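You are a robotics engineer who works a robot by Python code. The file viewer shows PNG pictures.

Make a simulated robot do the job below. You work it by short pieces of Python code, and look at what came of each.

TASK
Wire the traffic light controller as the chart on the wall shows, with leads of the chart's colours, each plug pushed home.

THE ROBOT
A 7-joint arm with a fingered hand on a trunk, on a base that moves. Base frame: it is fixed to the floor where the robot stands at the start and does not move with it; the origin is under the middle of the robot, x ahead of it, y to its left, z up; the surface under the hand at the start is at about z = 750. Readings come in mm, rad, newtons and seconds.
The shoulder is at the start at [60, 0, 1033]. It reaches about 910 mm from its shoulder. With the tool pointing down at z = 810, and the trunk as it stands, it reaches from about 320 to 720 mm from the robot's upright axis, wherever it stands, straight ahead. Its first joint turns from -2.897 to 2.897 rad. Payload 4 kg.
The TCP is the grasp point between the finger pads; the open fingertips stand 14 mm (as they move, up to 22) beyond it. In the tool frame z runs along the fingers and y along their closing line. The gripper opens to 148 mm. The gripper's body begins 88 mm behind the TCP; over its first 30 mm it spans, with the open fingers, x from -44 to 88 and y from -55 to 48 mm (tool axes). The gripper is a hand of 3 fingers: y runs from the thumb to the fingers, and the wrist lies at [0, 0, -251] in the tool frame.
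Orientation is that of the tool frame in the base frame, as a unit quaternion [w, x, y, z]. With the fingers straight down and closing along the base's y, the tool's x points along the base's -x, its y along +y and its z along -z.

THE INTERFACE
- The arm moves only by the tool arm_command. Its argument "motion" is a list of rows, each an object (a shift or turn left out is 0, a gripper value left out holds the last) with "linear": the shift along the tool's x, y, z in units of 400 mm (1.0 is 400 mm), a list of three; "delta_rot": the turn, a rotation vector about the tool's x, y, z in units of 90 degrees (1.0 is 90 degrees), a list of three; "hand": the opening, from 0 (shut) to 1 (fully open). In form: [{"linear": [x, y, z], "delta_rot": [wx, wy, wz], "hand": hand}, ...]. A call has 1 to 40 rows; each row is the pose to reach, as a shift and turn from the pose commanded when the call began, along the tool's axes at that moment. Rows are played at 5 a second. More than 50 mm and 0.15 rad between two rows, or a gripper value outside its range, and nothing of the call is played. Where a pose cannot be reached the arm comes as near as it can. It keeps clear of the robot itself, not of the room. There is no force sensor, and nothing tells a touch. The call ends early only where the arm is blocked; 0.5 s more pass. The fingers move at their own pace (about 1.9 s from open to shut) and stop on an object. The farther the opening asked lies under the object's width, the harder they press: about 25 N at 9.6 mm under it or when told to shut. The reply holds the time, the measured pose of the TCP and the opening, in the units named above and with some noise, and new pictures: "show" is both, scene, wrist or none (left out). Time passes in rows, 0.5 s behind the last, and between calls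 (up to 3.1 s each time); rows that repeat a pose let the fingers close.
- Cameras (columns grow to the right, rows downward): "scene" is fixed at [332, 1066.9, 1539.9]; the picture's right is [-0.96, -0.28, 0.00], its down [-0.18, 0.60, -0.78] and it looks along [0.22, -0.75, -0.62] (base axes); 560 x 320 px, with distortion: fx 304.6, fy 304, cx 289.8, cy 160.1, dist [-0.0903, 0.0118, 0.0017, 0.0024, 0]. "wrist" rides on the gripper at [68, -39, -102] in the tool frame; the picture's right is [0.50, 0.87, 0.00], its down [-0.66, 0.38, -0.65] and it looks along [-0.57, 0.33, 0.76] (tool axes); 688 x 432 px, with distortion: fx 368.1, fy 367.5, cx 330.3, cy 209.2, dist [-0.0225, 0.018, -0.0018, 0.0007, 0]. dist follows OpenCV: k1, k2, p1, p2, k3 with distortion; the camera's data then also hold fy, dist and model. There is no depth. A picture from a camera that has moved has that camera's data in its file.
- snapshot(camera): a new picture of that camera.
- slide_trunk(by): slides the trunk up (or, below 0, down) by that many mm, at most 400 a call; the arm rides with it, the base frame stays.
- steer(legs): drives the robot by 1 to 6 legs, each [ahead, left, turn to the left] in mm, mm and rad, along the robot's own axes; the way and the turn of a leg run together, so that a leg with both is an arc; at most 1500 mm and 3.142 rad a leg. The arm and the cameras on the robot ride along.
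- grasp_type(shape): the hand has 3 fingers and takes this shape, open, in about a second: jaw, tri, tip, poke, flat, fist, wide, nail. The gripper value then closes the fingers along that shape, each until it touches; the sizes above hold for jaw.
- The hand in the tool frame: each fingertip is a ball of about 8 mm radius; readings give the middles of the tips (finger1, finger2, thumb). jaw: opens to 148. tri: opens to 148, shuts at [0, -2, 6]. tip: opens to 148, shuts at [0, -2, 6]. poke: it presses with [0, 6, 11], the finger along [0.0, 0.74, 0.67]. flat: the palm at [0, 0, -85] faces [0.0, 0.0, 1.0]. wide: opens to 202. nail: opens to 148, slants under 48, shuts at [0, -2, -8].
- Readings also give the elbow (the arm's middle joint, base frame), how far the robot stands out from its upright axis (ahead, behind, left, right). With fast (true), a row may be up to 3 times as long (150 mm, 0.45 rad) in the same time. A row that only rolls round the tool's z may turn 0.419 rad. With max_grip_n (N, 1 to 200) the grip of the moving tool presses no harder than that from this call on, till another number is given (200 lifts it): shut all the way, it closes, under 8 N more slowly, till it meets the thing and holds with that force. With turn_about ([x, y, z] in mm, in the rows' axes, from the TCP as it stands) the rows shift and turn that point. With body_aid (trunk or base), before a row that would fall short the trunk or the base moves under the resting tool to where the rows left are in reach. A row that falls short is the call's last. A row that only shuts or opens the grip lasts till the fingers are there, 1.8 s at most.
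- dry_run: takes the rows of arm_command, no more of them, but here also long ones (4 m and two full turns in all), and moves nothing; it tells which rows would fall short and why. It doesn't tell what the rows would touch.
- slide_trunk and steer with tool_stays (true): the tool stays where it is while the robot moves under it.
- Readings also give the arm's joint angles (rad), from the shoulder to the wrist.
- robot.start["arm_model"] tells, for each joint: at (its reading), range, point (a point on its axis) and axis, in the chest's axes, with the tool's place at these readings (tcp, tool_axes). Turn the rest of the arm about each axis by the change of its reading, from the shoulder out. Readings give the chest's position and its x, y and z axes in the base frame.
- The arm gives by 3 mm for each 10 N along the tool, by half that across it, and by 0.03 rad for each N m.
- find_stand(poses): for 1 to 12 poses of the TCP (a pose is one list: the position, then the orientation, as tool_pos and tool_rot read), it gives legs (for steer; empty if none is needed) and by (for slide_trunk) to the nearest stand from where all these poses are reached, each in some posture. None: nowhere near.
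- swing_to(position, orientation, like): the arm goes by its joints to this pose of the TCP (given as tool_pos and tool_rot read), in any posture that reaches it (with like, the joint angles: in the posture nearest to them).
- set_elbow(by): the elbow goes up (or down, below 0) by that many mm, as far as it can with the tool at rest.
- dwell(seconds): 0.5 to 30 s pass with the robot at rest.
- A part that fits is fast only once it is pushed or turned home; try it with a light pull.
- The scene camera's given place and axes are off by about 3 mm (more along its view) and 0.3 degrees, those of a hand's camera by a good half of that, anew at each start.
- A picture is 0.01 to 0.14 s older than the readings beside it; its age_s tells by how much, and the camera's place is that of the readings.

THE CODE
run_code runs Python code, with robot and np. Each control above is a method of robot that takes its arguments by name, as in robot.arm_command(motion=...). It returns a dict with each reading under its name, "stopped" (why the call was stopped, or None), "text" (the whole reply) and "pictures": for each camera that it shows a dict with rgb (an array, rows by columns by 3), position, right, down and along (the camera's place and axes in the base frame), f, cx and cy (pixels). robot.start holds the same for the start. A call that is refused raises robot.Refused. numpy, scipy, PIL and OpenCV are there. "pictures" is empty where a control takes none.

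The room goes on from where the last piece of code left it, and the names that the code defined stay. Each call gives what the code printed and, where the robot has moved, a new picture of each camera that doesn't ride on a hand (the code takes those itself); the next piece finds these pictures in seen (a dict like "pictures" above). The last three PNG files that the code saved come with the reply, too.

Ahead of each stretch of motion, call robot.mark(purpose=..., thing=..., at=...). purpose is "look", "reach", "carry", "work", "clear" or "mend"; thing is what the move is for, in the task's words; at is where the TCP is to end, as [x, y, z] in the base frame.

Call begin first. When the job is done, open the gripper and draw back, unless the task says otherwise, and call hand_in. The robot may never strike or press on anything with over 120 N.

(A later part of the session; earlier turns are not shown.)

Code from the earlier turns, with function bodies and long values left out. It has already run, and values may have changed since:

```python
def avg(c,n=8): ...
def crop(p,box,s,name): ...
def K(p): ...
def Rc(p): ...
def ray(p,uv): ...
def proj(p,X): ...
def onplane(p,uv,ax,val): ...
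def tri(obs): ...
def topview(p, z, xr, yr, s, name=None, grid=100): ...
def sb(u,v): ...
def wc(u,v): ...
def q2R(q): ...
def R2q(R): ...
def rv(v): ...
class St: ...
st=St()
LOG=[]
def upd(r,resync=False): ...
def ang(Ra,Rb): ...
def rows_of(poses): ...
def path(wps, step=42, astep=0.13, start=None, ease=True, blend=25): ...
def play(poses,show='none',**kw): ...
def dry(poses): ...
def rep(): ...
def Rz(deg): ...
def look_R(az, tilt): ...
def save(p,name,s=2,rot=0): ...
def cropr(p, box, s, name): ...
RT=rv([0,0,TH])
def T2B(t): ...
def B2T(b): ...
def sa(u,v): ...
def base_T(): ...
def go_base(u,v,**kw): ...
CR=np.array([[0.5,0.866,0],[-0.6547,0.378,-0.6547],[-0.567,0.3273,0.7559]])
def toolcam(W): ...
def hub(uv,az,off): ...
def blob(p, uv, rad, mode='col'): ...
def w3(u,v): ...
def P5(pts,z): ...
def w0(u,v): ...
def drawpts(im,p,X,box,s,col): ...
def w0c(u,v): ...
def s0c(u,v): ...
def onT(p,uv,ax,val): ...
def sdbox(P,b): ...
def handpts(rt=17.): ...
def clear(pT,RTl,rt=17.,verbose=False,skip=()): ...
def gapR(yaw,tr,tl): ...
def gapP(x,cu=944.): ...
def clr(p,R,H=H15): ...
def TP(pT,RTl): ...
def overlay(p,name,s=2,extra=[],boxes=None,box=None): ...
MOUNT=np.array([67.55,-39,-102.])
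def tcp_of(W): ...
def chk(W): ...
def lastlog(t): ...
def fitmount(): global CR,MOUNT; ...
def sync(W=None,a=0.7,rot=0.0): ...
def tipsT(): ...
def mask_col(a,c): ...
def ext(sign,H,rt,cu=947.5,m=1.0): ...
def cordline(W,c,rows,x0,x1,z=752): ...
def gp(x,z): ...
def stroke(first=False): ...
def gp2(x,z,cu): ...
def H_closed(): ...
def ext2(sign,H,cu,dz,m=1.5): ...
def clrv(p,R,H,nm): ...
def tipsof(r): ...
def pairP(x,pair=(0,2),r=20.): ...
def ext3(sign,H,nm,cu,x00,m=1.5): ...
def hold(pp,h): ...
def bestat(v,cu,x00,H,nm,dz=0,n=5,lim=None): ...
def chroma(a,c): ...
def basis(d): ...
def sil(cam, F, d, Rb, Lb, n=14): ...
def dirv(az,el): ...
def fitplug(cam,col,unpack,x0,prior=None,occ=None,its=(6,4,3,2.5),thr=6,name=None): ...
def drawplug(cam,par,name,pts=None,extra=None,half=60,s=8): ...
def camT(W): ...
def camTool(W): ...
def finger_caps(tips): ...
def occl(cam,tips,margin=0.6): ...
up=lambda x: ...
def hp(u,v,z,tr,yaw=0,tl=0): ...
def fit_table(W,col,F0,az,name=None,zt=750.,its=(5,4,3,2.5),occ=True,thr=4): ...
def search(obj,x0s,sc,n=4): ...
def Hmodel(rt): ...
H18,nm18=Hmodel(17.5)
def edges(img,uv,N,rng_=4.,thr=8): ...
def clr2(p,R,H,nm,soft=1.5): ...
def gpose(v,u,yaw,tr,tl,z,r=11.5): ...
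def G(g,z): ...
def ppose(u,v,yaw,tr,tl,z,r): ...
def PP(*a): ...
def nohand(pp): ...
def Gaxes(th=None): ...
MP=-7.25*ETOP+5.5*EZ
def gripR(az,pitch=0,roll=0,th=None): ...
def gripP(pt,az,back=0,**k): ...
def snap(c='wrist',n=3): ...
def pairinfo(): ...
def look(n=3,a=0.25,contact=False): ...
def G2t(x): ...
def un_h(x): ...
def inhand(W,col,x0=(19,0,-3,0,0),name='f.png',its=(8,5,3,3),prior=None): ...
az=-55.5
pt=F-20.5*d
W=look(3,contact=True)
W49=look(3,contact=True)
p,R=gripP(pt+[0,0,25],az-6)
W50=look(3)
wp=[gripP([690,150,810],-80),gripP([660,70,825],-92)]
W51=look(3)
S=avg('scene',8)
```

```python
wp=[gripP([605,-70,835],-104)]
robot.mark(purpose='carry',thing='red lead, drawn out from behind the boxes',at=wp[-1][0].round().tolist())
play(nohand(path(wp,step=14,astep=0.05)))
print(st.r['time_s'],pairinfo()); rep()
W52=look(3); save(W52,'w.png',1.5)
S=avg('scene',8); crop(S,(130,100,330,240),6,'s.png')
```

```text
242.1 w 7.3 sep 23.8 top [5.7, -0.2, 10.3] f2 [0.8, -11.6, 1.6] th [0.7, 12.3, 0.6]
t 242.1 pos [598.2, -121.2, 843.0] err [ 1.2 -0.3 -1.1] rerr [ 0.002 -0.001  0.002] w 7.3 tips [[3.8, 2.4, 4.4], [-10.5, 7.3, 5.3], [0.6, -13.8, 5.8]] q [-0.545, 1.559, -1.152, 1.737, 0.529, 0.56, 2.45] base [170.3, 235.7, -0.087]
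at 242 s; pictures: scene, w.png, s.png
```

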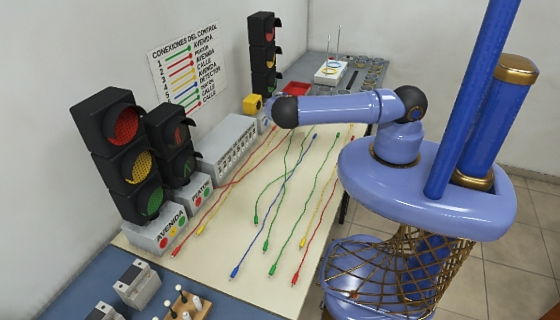

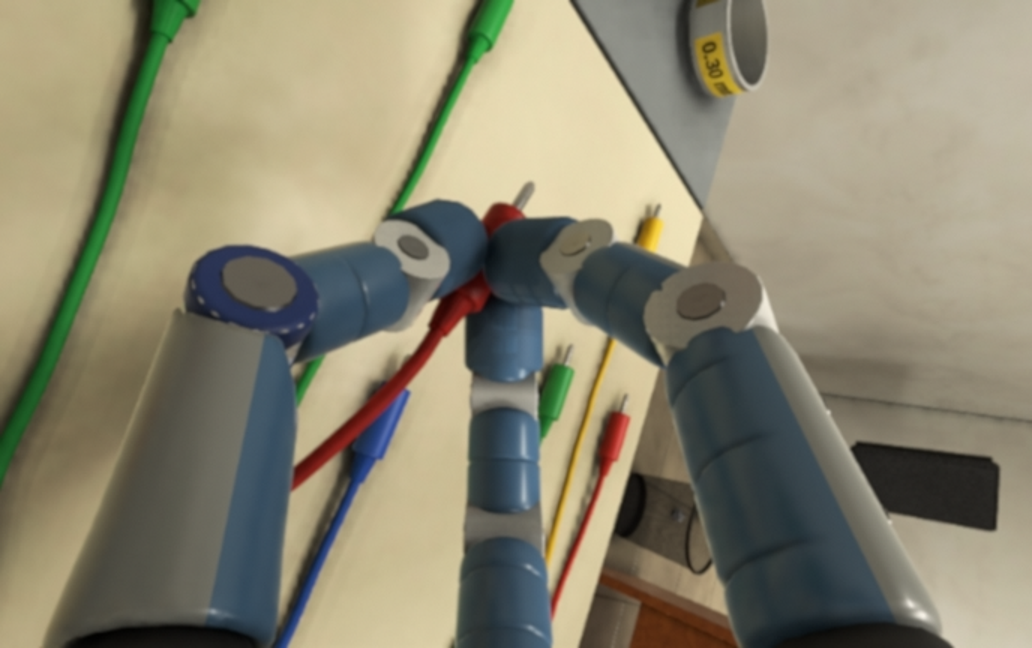

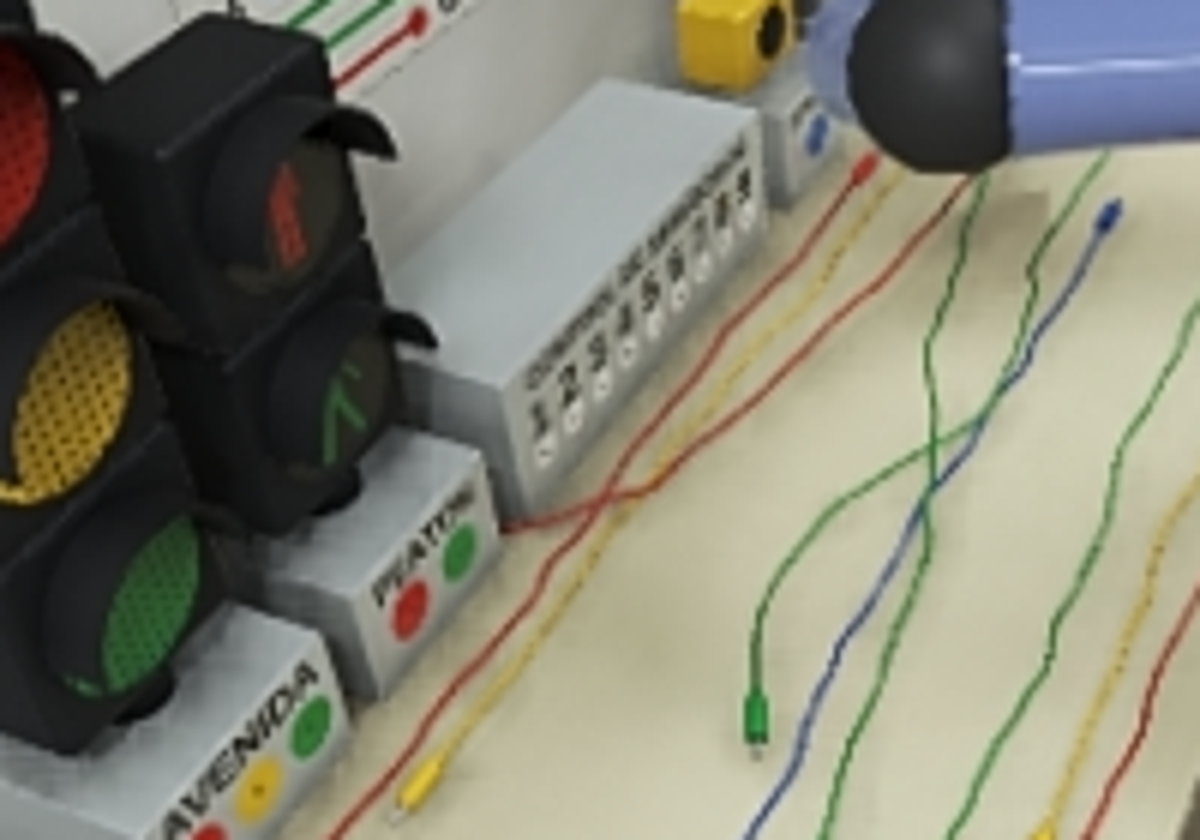

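```python
wp=[gripP([555,-235,860],-108)]
robot.mark(purpose='carry',thing='red lead, drawn out from behind the boxes',at=wp[-1][0].round().tolist())
play(nohand(path(wp,step=16,astep=0.05)))
print(st.r['time_s'],pairinfo()); rep()
W53=look(3); save(W53,'w.png',1.5)
S=avg('scene',8); crop(S,(130,100,330,240),6,'s.png')
```

```text
245.4 w 0.0 sep 12.2 top [7.9, -0.9, 9.0] f2 [3.1, -6.2, 1.8] th [3.5, 6.0, 2.2]
t 245.4 pos [533.2, -280.8, 867.9] err [ 0.1  0.3 -1.2] rerr [0.003 0.004 0.003] w 0.0 tips [[3.6, 3.1, 7.0], [-6.6, 3.4, 7.1], [0.0, -6.9, 7.2]] q [-0.119, 1.508, -1.168, 1.595, 0.51, 0.419, 2.253] base [170.3, 235.7, -0.087]
at 245 s; pictures: scene, w.png, s.png
```

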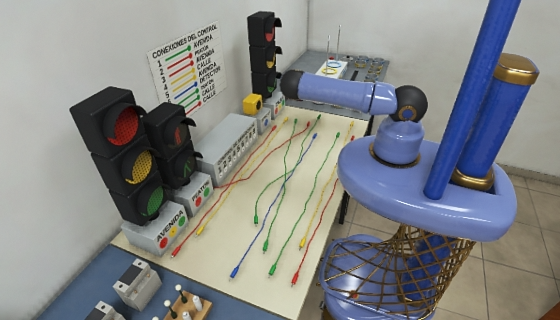

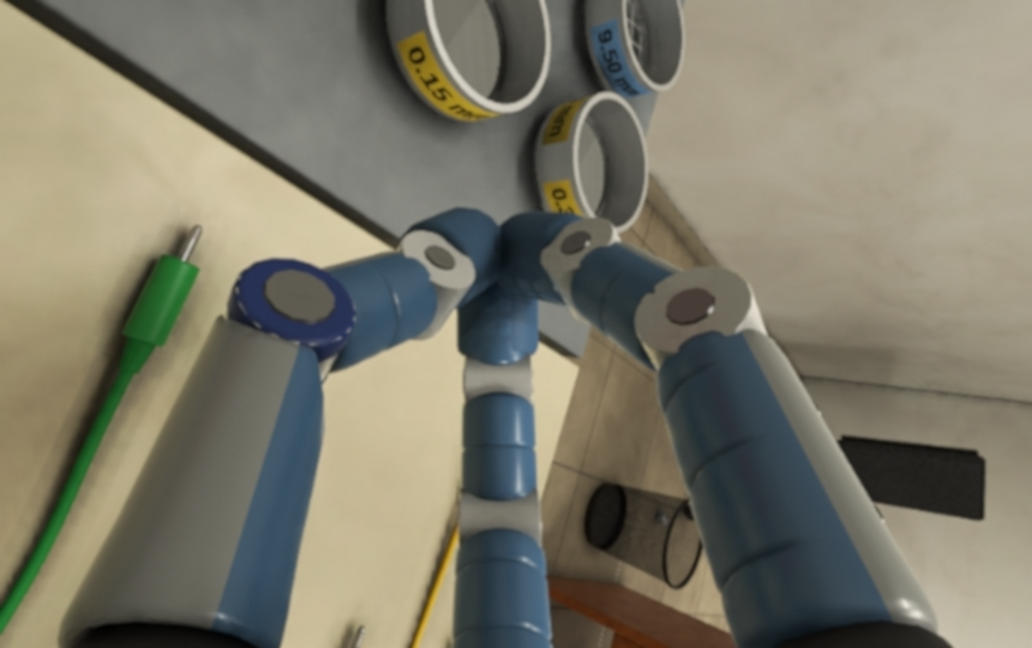

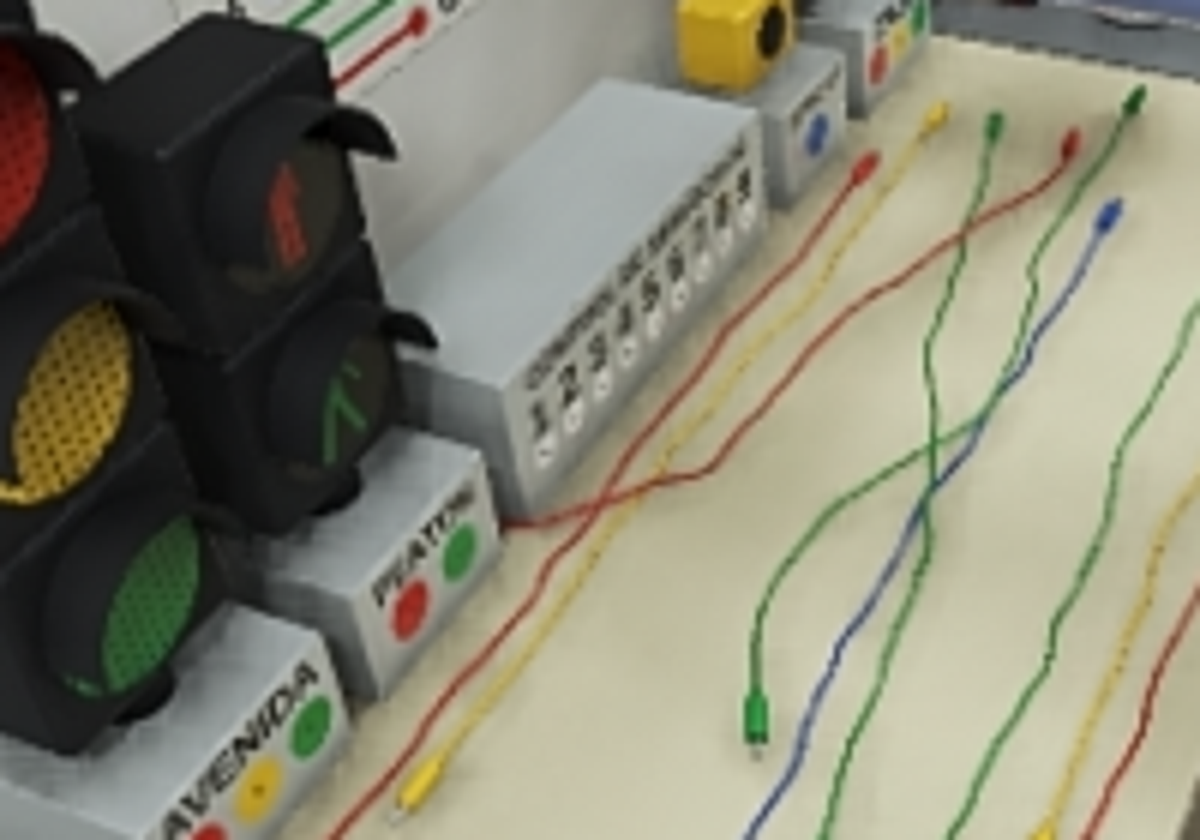

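```python
A=Gaxes(); CG=(MOUNT-MP)@A; print(CG, CR[2]@A)
def fakecam(p,R):
    W=dict(W53); W['position']=p+R@MOUNT; W['right'],W['down'],W['along']=CR@R.T; return W
def visible(p,R,XT,tips):
    W=fakecam(p,R); uv=proj(W,T2B(np.array(XT,float)) if np.ndim(XT)==1 else np.array([T2B(x) for x in XT])); oc=occl(camTool(W),tips,1.5)
    ok=(uv[:,0]>5)&(uv[:,0]<683)&(uv[:,1]>5)&(uv[:,1]<427)
    return uv.round(),ok&~oc(uv,None,None)
tips21=[[15.9, 9.3, 5.5], [-15.7, 9.2, 6.0], [-0.5, -19.1, 6.1]]
XT=[[u,431,755] for u in (790,850,920,960,990)]
for az in (10,20,30,40):
  for pitch in (0,10):
    R=gripR(az,pitch); pt_=np.array([650,433,930])-R@A@CG
    p,Rb=gripP(pt_,az,pitch=pitch); uv,ok=visible(p,Rb,XT,tips21); print(az,pitch,pt_.round(),uv.tolist(),ok,round(clr(B2T(p),R,H18)))
print(B2T(onT(S,[(130+1070/6,100+145/6)],2,756)[0]@RT.T))
```

```text
[-63.47884625  67.62835611  97.6527774 ] [ 0.44467463 -0.56554722 -0.6945652 ]
10 0 [724. 377. 832.] [[245.0, 32.0], [311.0, -3.0], [368.0, -34.0], [394.0, -47.0], [411.0, -57.0]] [ True False False False False] 43
10 10 [740. 380. 845.] [[188.0, 76.0], [252.0, 39.0], [304.0, 10.0], [327.0, -3.0], [342.0, -11.0]] [ True  True  True False False] 31
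20 0 [733. 391. 832.] [[265.0, 77.0], [331.0, 53.0], [387.0, 33.0], [412.0, 24.0], [428.0, 19.0]] [ True  True  True  True  True] 35
20 10 [748. 397. 845.] [[211.0, 118.0], [276.0, 91.0], [328.0, 70.0], [351.0, 61.0], [365.0, 55.0]] [ True  True  True  True  True] 24
30 0 [739. 406. 832.] [[277.0, 120.0], [343.0, 106.0], [398.0, 94.0], [422.0, 89.0], [438.0, 86.0]] [ True  True  True  True  True] 30
30 10 [753. 414. 845.] [[227.0, 159.0], [292.0, 140.0], [345.0, 126.0], [367.0, 119.0], [381.0, 115.0]] [False False  True  True  True] 20
40 0 [742. 422. 832.] [[283.0, 161.0], [349.0, 156.0], [403.0, 151.0], [427.0, 149.0], [442.0, 148.0]] [False False False False False] 30
40 10 [754. 432. 845.] [[237.0, 200.0], [303.0, 189.0], [355.0, 180.0], [378.0, 176.0], [392.0, 174.0]] [False  True  True False False] 18
[ 619.16039696 -120.44899825  756.        ]
at 245 s; pictures: none, as the robot has not moved
```

```python
def minclr(pp,H=None):
    H=H18 if H is None else H
    return round(min(clr(B2T(p),RT.T@R,H) for p,R,*_ in pp),1)
def go(wps,hand=None,check=True,mc=8,**kw):
    pk={k:kw.pop(k) for k in ('step','astep','blend','ease') if k in kw}
    pp=path(wps,**pk); pp=nohand(pp) if hand is None else hold(pp,hand)
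    c=minclr(pp); t=dry(pp) if check else 'every row'
    if c<mc or not t.startswith('every row'): print('NOT PLAYED: clearance',c,t); return None
    return play(pp,**kw)
R=gripR(22,4); pt_=np.array([650,432,930])-R@A@CG
wp=[gripP([620,100,890],-45),gripP(pt_,22,pitch=4)]
robot.mark(purpose='look',thing='far plug of the red lead, held in the slot',at=wp[-1][0].round().tolist())
go(wp,hand=21/148); rep()
W54=look(8); save(W54,'w.png',2)
```

```text
t 249.5 pos [771.2, 331.2, 842.7] err [ 0.8  0.6 -3.3] rerr [-0.     0.005  0.002] w 22.2 tips [[16.2, 9.3, 6.7], [-16.0, 8.7, 5.5], [1.0, -19.0, 5.7]] q [-0.953, 1.25, -0.789, 2.178, -0.192, -1.185, 1.876] base [170.3, 235.7, -0.087]
at 250 s; pictures: scene, w.png
```

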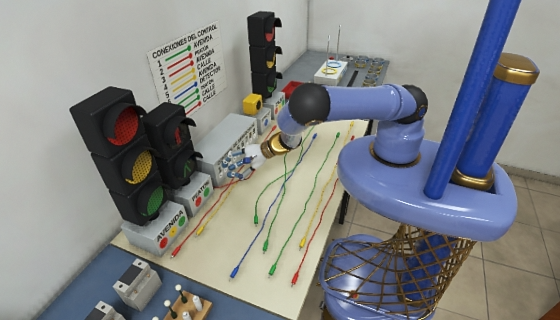

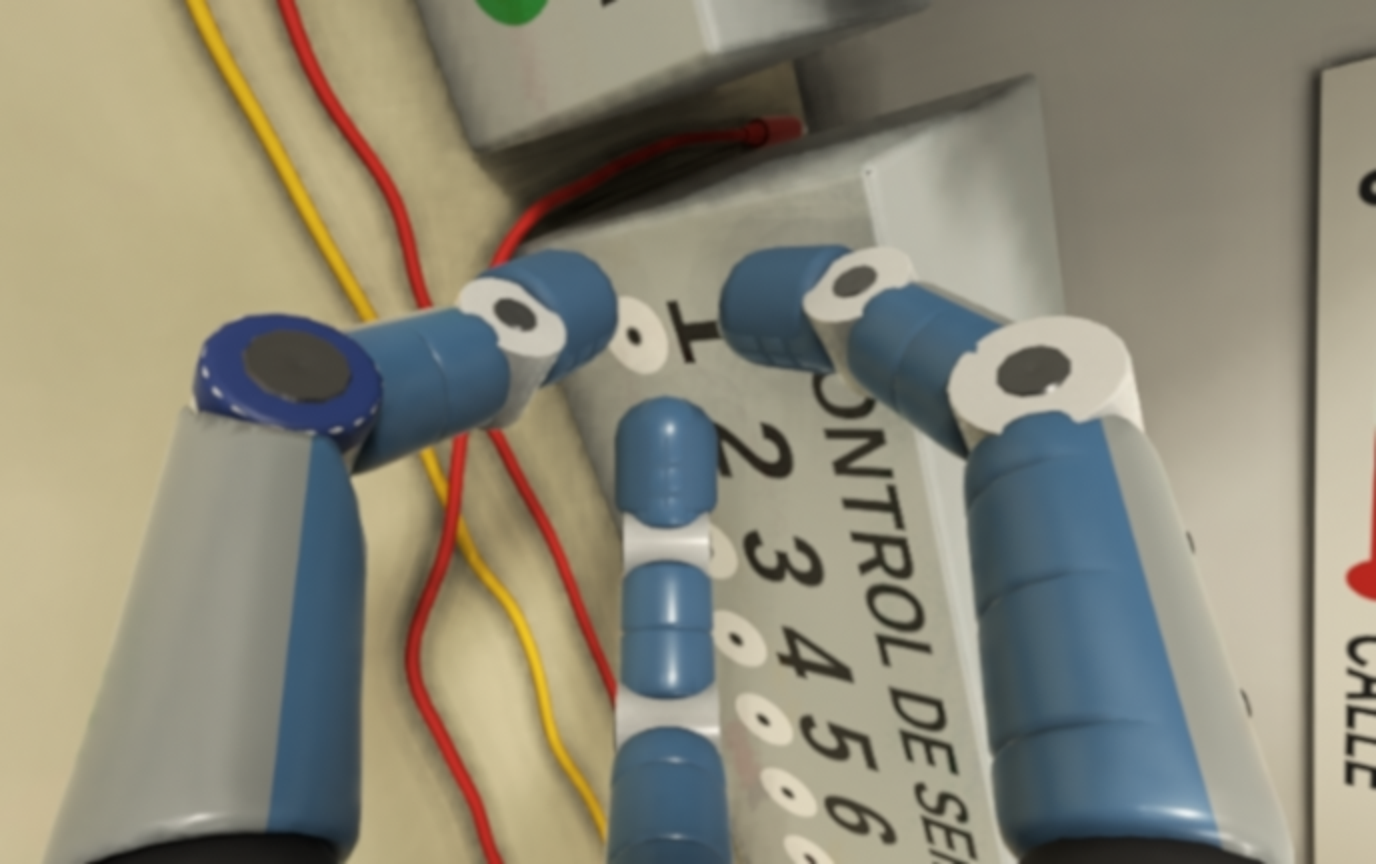

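```python
W=dict(W54); W['rgb']=np.clip(W54['rgb']*1.6,0,255); crop(W,(320,25,440,100),11,'c.png')
print(onT(W54,[w3(803,128),w3(765,131),w3(745,134)],2,756).round(1))
C=onT(W54,[w3(*q) for q in [(700,137),(640,157),(580,188),(540,208),(510,243),(497,265),(460,440),(450,520),(437,575),(415,640),(414,680),(450,750),(490,850)]],2,753.5); print(C.round())
print(onT(W54,[w3(*q) for q in [(290,10),(340,115),(395,195),(420,295),(497,435),(555,540),(610,680)]],2,752.4).round().tolist())
print(onT(W54,[w3(*q) for q in [(200,10),(290,170),(365,310),(430,460),(470,555),(520,620),(550,730)]],2,752.4).round().tolist())
print(onT(W54,[w3(793,62),w3(805,128)],2,750).round(1))
```

```text
[[970.2 417.  756. ]
 [938.  421.7 756. ]
 [922.6 423.4 756. ]]
[[896. 428. 754.]
 [858. 429. 754.]
 [825. 426. 754.]
 [806. 424. 754.]
 [791. 418. 754.]
 [784. 414. 754.]
 [750. 375. 754.]
 [737. 357. 754.]
 [727. 346. 754.]
 [714. 334. 754.]
 [709. 325. 754.]
 [708. 300. 754.]
 [704. 265. 754.]]
[[755.0, 485.0, 752.0], [757.0, 461.0, 752.0], [762.0, 440.0, 752.0], [757.0, 414.0, 752.0], [762.0, 370.0, 752.0], [766.0, 330.0, 752.0], [765.0, 274.0, 752.0]]
[[736.0, 486.0, 752.0], [739.0, 452.0, 752.0], [741.0, 416.0, 752.0], [740.0, 374.0, 752.0], [738.0, 344.0, 752.0], [744.0, 316.0, 752.0], [738.0, 278.0, 752.0]]
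[[986.  445.3 750. ]
 [983.1 416.1 750. ]]
at 250 s; pictures: c.png
```

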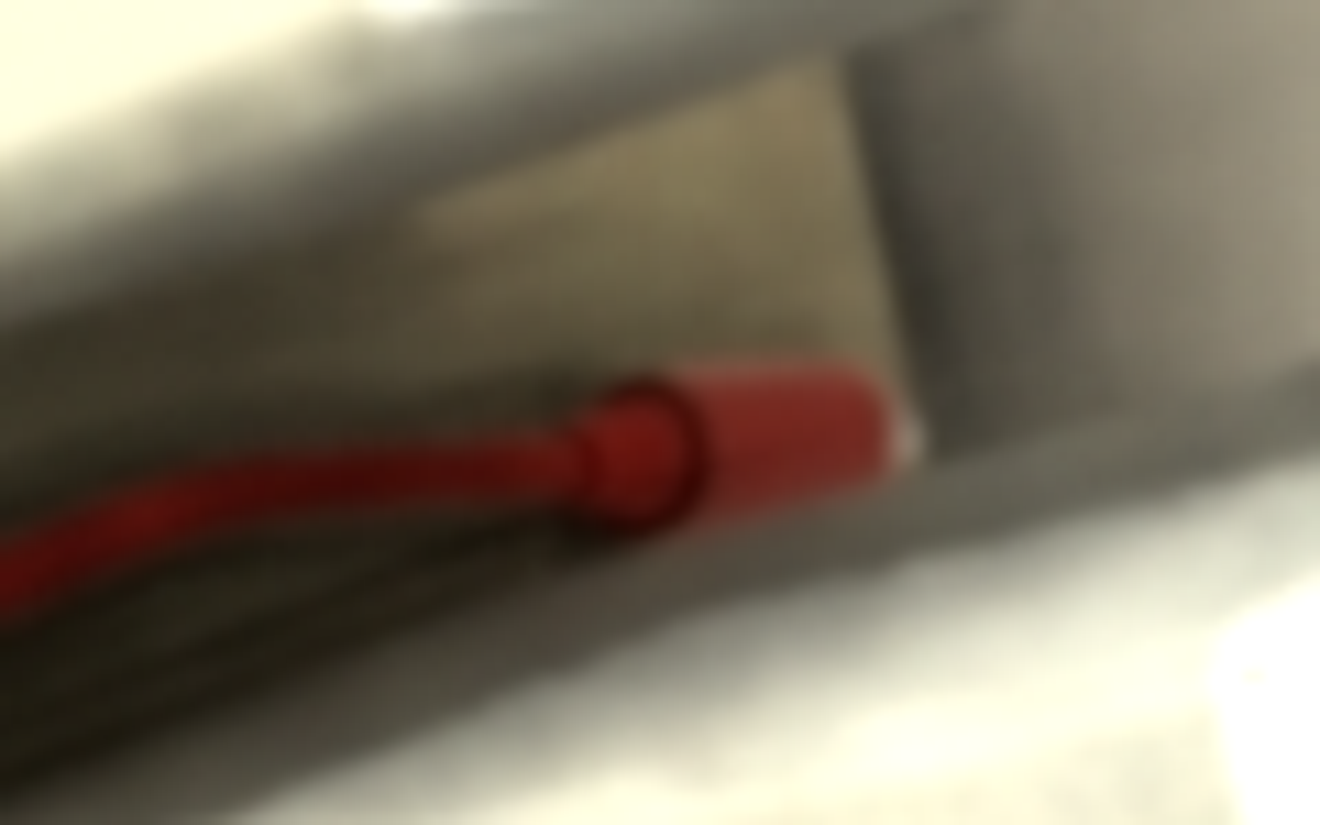

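```python
S=avg('scene',12); crop(S,(285,105,335,145),20,'s.png')
c=lambda u,v:(285+(u+.5)/20-.5,105+(v+.5)/20-.5)
for q in LOG[-1:]: print(q['joint angles'])
```

```text
[-0.953, 1.25, -0.789, 2.178, -0.192, -1.185, 1.876]
at 250 s; pictures: s.png
```

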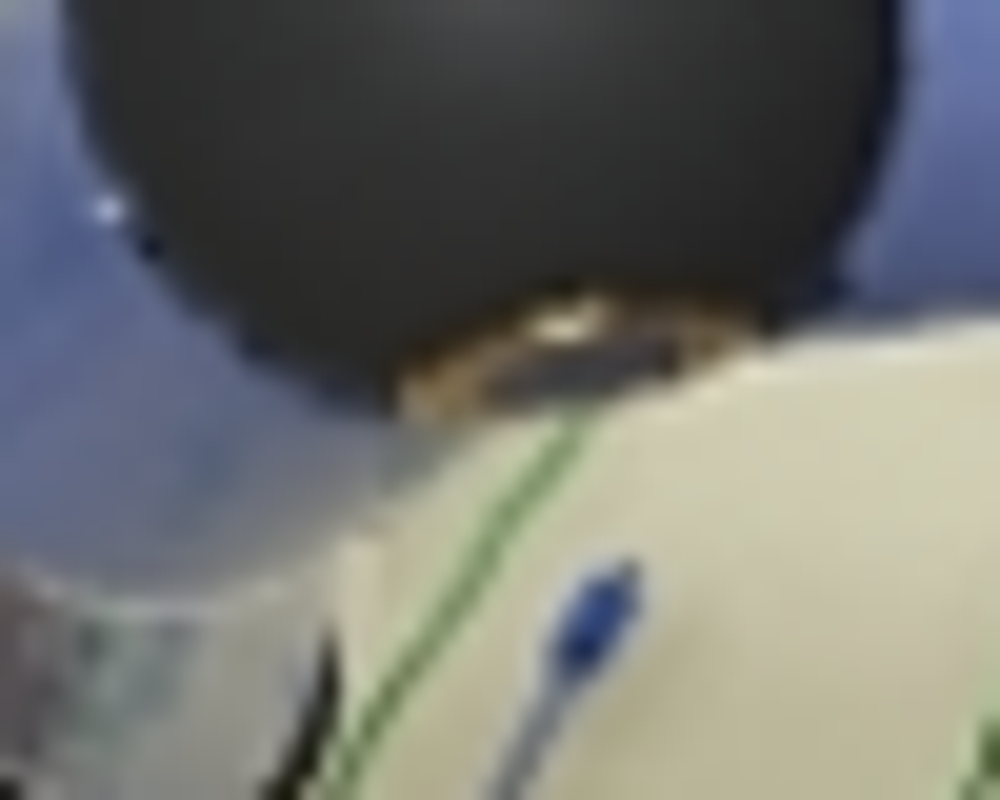

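```python
c=lambda u,v:(130+(u+.5)/6-.5,100+(v+.5)/6-.5)
X=onT(S,[c(1074,133),c(1068,158),c(1060,172)],2,756); print(X.round()); print(onT(S,[c(1100,160),c(1075,200),c(1128,112)],2,752.4).round())
def pre(F,az,gr=20.5,off=(-24,17,32),**k):
    d=dirv(np.radians(az),0); pt=np.array(F,float)-gr*d; pt[2]=759
    return gripP(pt+Rz(az)@np.array(off,float),az,**k)
F0=X[0]; az=-80
wp=[gripP([690,250,870],-15),gripP([650,0,840],-65),pre(F0,az)]
robot.mark(purpose='mend',thing='plug of the red lead',at=wp[-1][0].round().tolist())
go(wp); rep()
W55=look(4); save(W55,'w.png',2)
```

```text
[[ 625. -142.  756.]
 [ 617. -104.  756.]
 [ 617.  -82.  756.]]
[[ 594. -116.  752.]
 [ 594.  -53.  752.]
 [ 596. -197.  752.]]
t 253.3 pos [622.6, -149.2, 800.1] err [-1.2 -0.4  0. ] rerr [0.007 0.001 0.001] w 22.2 tips [[16.2, 9.3, 6.7], [-16.0, 8.7, 5.5], [1.0, -19.0, 5.7]] q [-0.433, 1.494, -0.946, 1.866, 0.574, -0.049, 2.133] base [170.3, 235.7, -0.087]
at 253 s; pictures: scene, w.png
```

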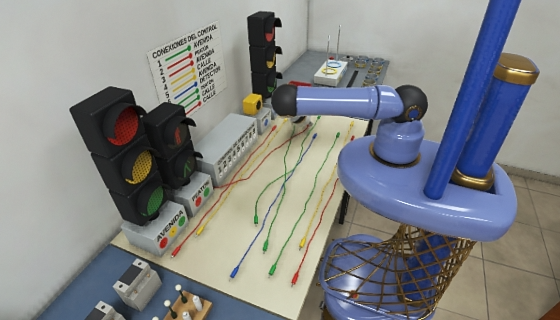

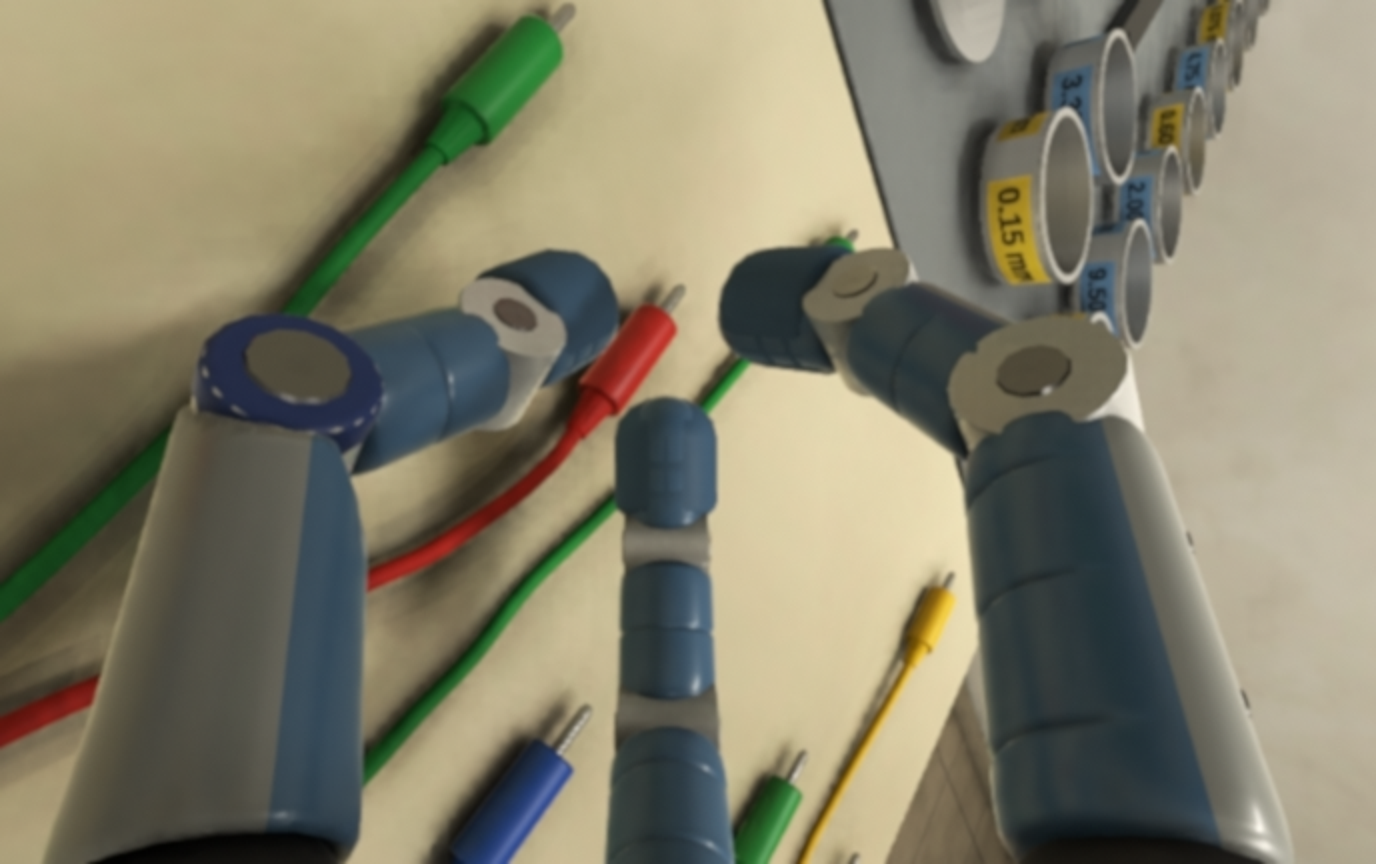

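```python
import warnings; warnings.filterwarnings('ignore')
def fitpx(W,col,front,rear,name=None):
    a,b=onT(W,[w3(*front),w3(*rear)],2,756); az0=np.degrees(np.arctan2(*(a-b)[1::-1]))
    F,az,rms,n=fit_table(W,col,a,az0,name,its=(8,5,3,2.5)); print(col,F.round(1),round(az,1),'init',a.round(1),round(az0,1),'rms',round(rms,2),n); return F,az
F,az=fitpx(W55,'red',(657,320),(600,398),'f.png')
KN={}
KN['GA_r']=fitpx(W55,'green',(540,40),(465,120)); KN['B_r']=fitpx(W55,'blue',(553,757),(470,850)); KN['Yn_r']=fitpx(W55,'yellow',(940,594),(918,645))
print(onT(W55,[w3(*q) for q in [(740,368),(710,403),(610,505),(530,585),(470,660)]],2,752.4).round(1))
```

```text
red [ 619.3 -136.5  756. ] -82.0 init [ 619.6 -137.   756. ] -80.8 rms 0.35 29
green [ 687.5 -141.4  756. ] -77.0 init [ 687.8 -141.9  756. ] -77.3 rms 0.46 43
blue [556.3 -49.1 756. ] -89.4 init [556.1 -48.8 756. ] -97.4 rms 0.51 38
yellow [ 423.1 -214.1  756. ] -78.9 init [ 424.6 -214.9  756. ] -85.0 rms 0.4 13
[[ 586.8 -161.1  752.4]
 [ 586.7 -144.3  752.4]
 [ 589.4  -99.2  752.4]
 [ 591.5  -70.4  752.4]
 [ 590.1  -49.8  752.4]]
at 253 s; pictures: f.png
```

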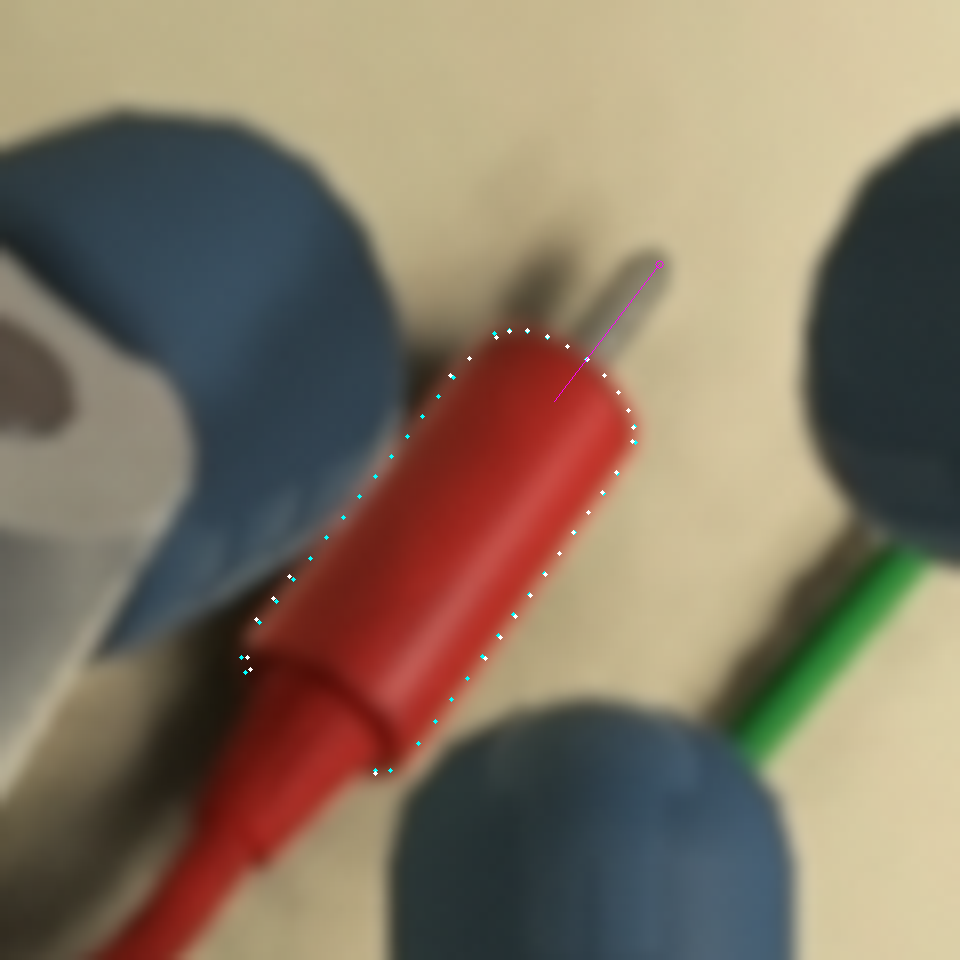

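```python
def descend(F,az,gr=20.5,z=759.3,side=0,**k):
    d=dirv(np.radians(az),0); l=np.array([-d[1],d[0],0]); pt=np.array(F,float)-gr*d+side*l; pt[2]=z
    pp=path([gripP(pt+[0,0,15]-3*d,az,**k),gripP(pt,az,**k)],step=20,astep=0.1,blend=5)
    play(nohand(pp)); print('down',st.r['time_s'],pairinfo()); return pt
def pinch(pt,az,dz=-1.0,N=6,n=2,**k):
    p,R=gripP(pt+[0,0,dz],az,**k); play([(p,R,0.)]*n,max_grip_n=N); print('shut',st.r['time_s'],pairinfo())
k=dict(pitch=-6,roll=-3)
robot.mark(purpose='mend',thing='plug of the red lead',at=gripP(F,az)[0].round().tolist())
pt=descend(F,az,**k)
W56=look(3,contact=True); print(W56['res']); x=inhand(W56,'red',(20,0,-1,0,0.1),name='f.png'); save(W56,'w.png',1.5)
```

```text
down 254.5 w 22.3 sep 29.8 top [15.5, 0.0, 20.8] f2 [-1.3, -15.5, -1.9] th [-1.4, 14.3, -0.8]
[ 1.18907353 -2.0074604   2.10079055]
in hand F [18.7 -0.7 -1.5] az,el [-2.3  2.5] rms 0.19 22
at 254 s; pictures: scene, f.png, w.png
```

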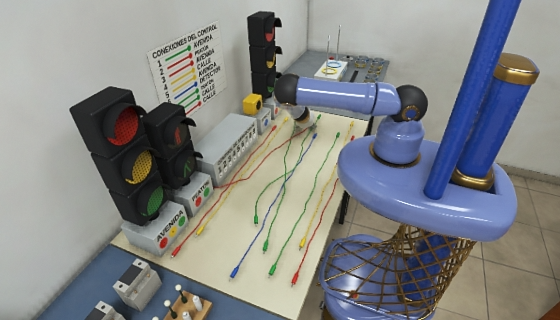

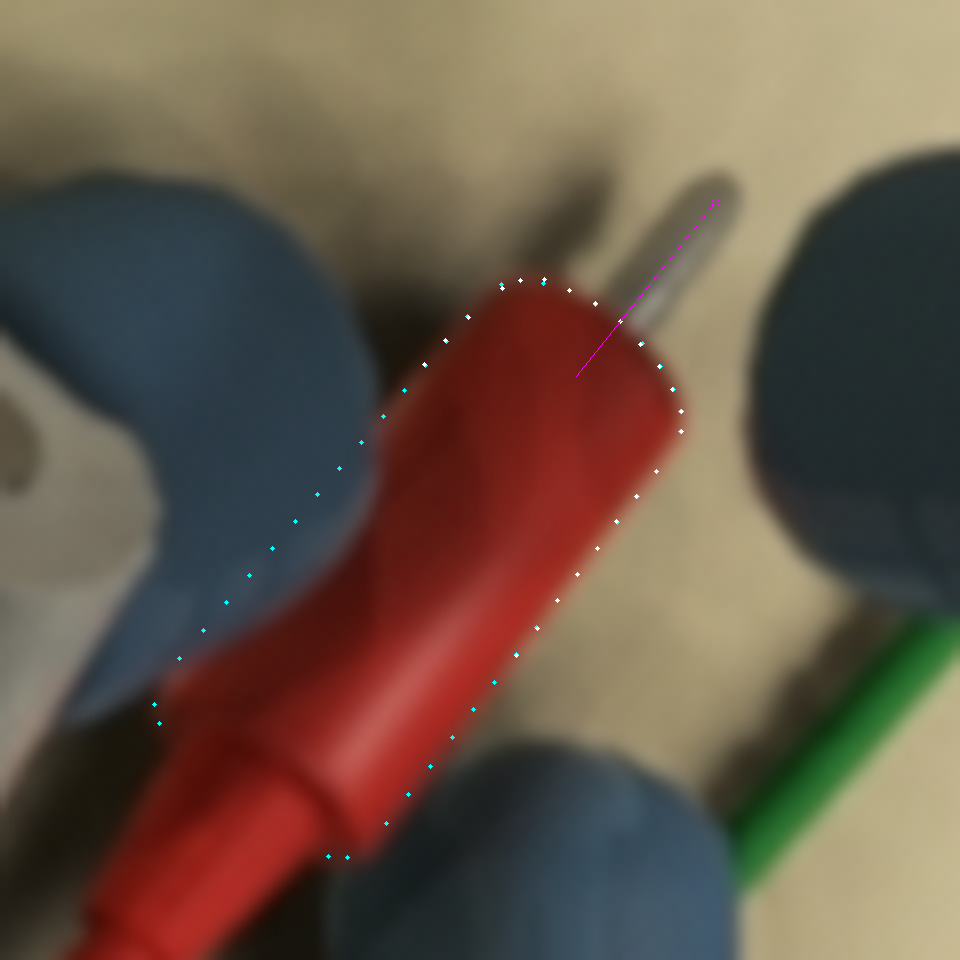

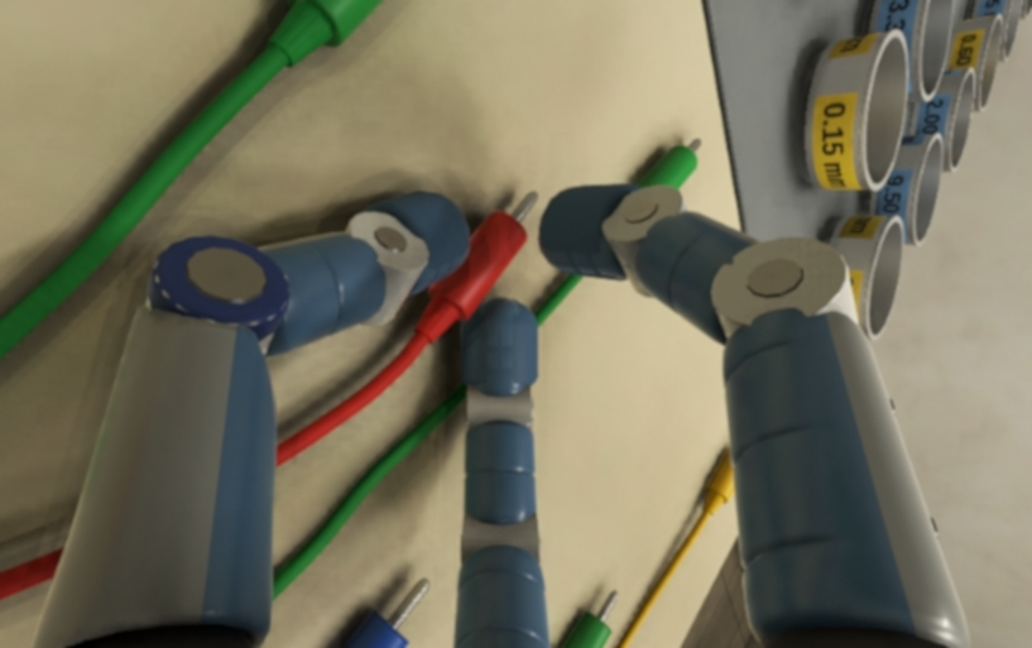

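```python
pinch(pt,az,dz=-0.7,N=6,n=4,**k)
W57=look(3,contact=True); crop(W57,(250,100,410,250),5,'c0.png')
p,R=gripP(pt+[0,3,25],az-3,**k)
robot.mark(purpose='carry',thing='red lead',at=p.round().tolist())
play(nohand(path([(p,R)],step=10)))
print(st.r['time_s'],pairinfo()); rep()
W58=look(3); crop(W58,(250,100,410,250),5,'c.png')
```

```text
shut 256.0 w 11.0 sep 21.9 top [4.3, -1.0, 9.8] f2 [0.7, -12.0, 1.3] th [0.0, 9.8, 0.4]
257.3 w 0.0 sep 17.5 top [7.8, -1.5, 9.7] f2 [2.4, -8.7, 0.8] th [1.8, 8.7, 2.1]
t 257.3 pos [603.9, -166.9, 794.1] err [-1.1 -1.1  0.7] rerr [-0.001 -0.001  0.001] w 0.0 tips [[3.7, 3.9, 6.5], [-8.9, 4.9, 7.0], [0.5, -9.8, 5.8]] q [-0.316, 1.426, -0.918, 1.808, 0.531, 0.065, 2.07] base [170.3, 235.7, -0.087]
at 257 s; pictures: scene, c0.png, c.png
```

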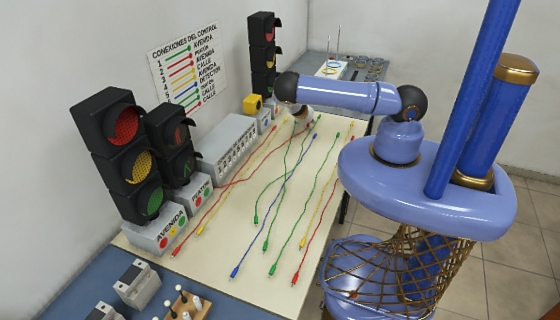

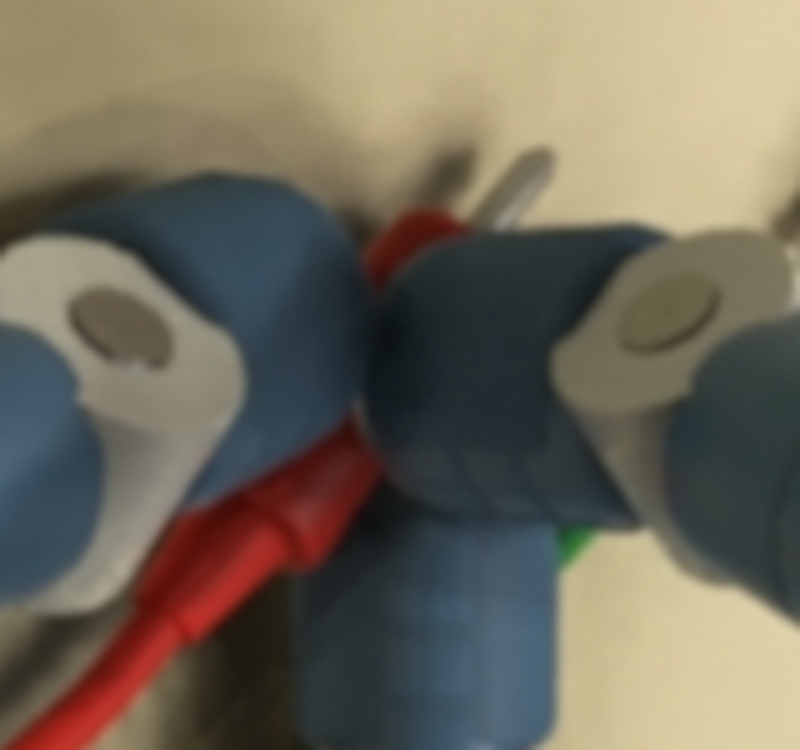

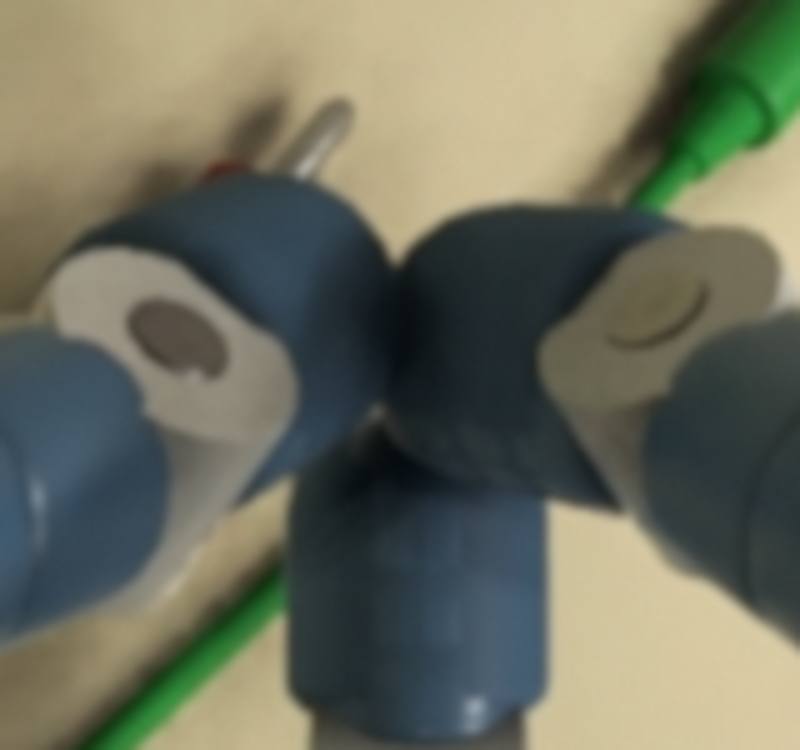

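```python
k=dict(pitch=-6,roll=0)
robot.mark(purpose='mend',thing='plug of the red lead',at=gripP(F,az)[0].round().tolist())
p,R=gripP(pt+Rz(az)@np.array([-12,8,20.]),az,**k)
play([(p,R,20/148)]*3,max_grip_n=200); print(pairinfo())
W59=look(4); save(W59,'w.png',1.5)
F2,az2,rms,n=fit_table(W59,'red',F,az,'f.png',its=(8,5,3,2.5)); print(F2,az2,rms,n,W59['res'])
```

```text
w 18.7 sep 31.1 top [14.3, -0.3, 19.8] f2 [0.0, -15.5, -1.1] th [-0.5, 15.5, -1.7]
[ 618.48630422 -135.84774812  755.95      ] -82.01129291291863 0.19801133198797394 30 [-0.09780402  0.12833469  0.64960488]
at 258 s; pictures: scene, w.png, f.png
```

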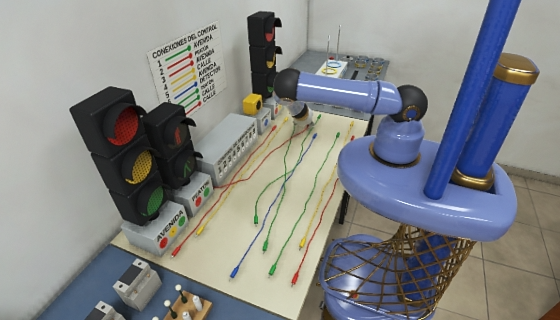

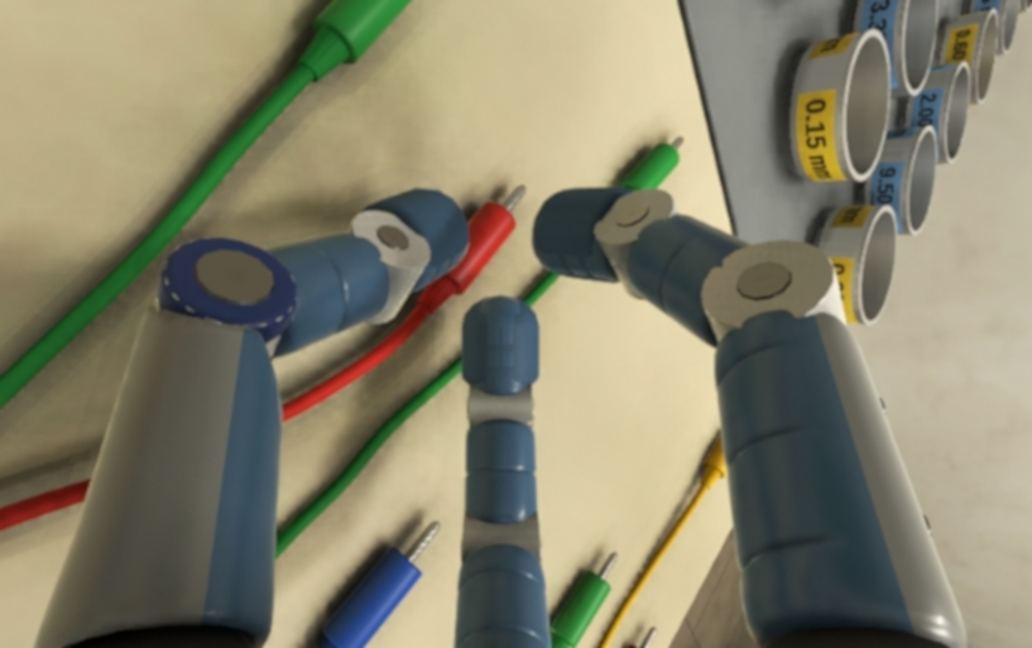

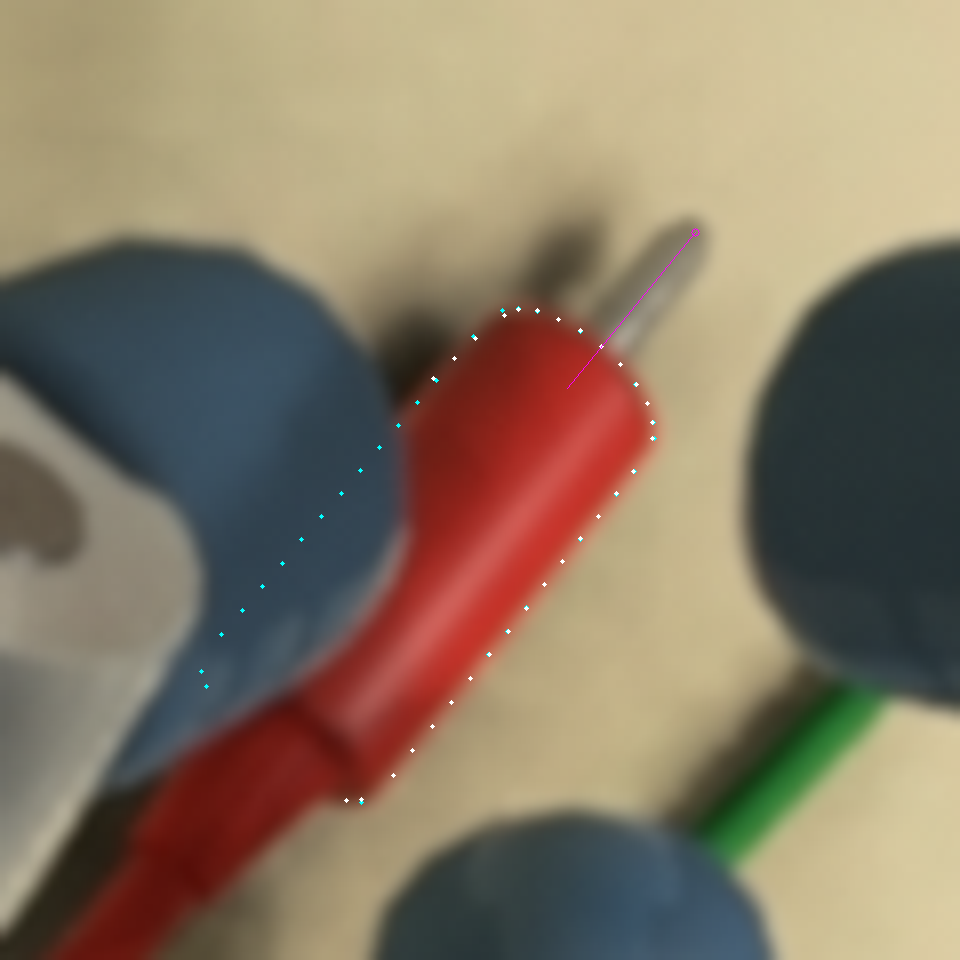

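```python
F,az=F2,az2
pt=descend(F,az,gr=21,z=757.3,**k); rep()
W60=look(3,contact=True); print(W60['res']); x=inhand(W60,'red',(20,0,-1,0,0.1),name='f.png')
```

```text
down 259.2 w 18.8 sep 29.7 top [14.3, -0.3, 19.8] f2 [0.7, -15.9, -1.4] th [-0.7, 13.7, -0.0]
t 259.2 pos [604.2, -168.2, 769.7] err [ 0.7 -0.6  3.3] rerr [-0.002  0.    -0.001] w 18.8 tips [[14.7, 8.8, 6.3], [-14.9, 9.8, 6.8], [0.2, -15.7, 4.9]] q [-0.269, 1.438, -0.843, 1.82, 0.543, -0.079, 2.063] base [170.3, 235.7, -0.087]
[ 0.70738071 -0.12331406  3.69426537]
in hand F [19.7  0.1 -0. ] az,el [-1.9  3.8] rms 0.29 18
at 259 s; pictures: scene, f.png
```

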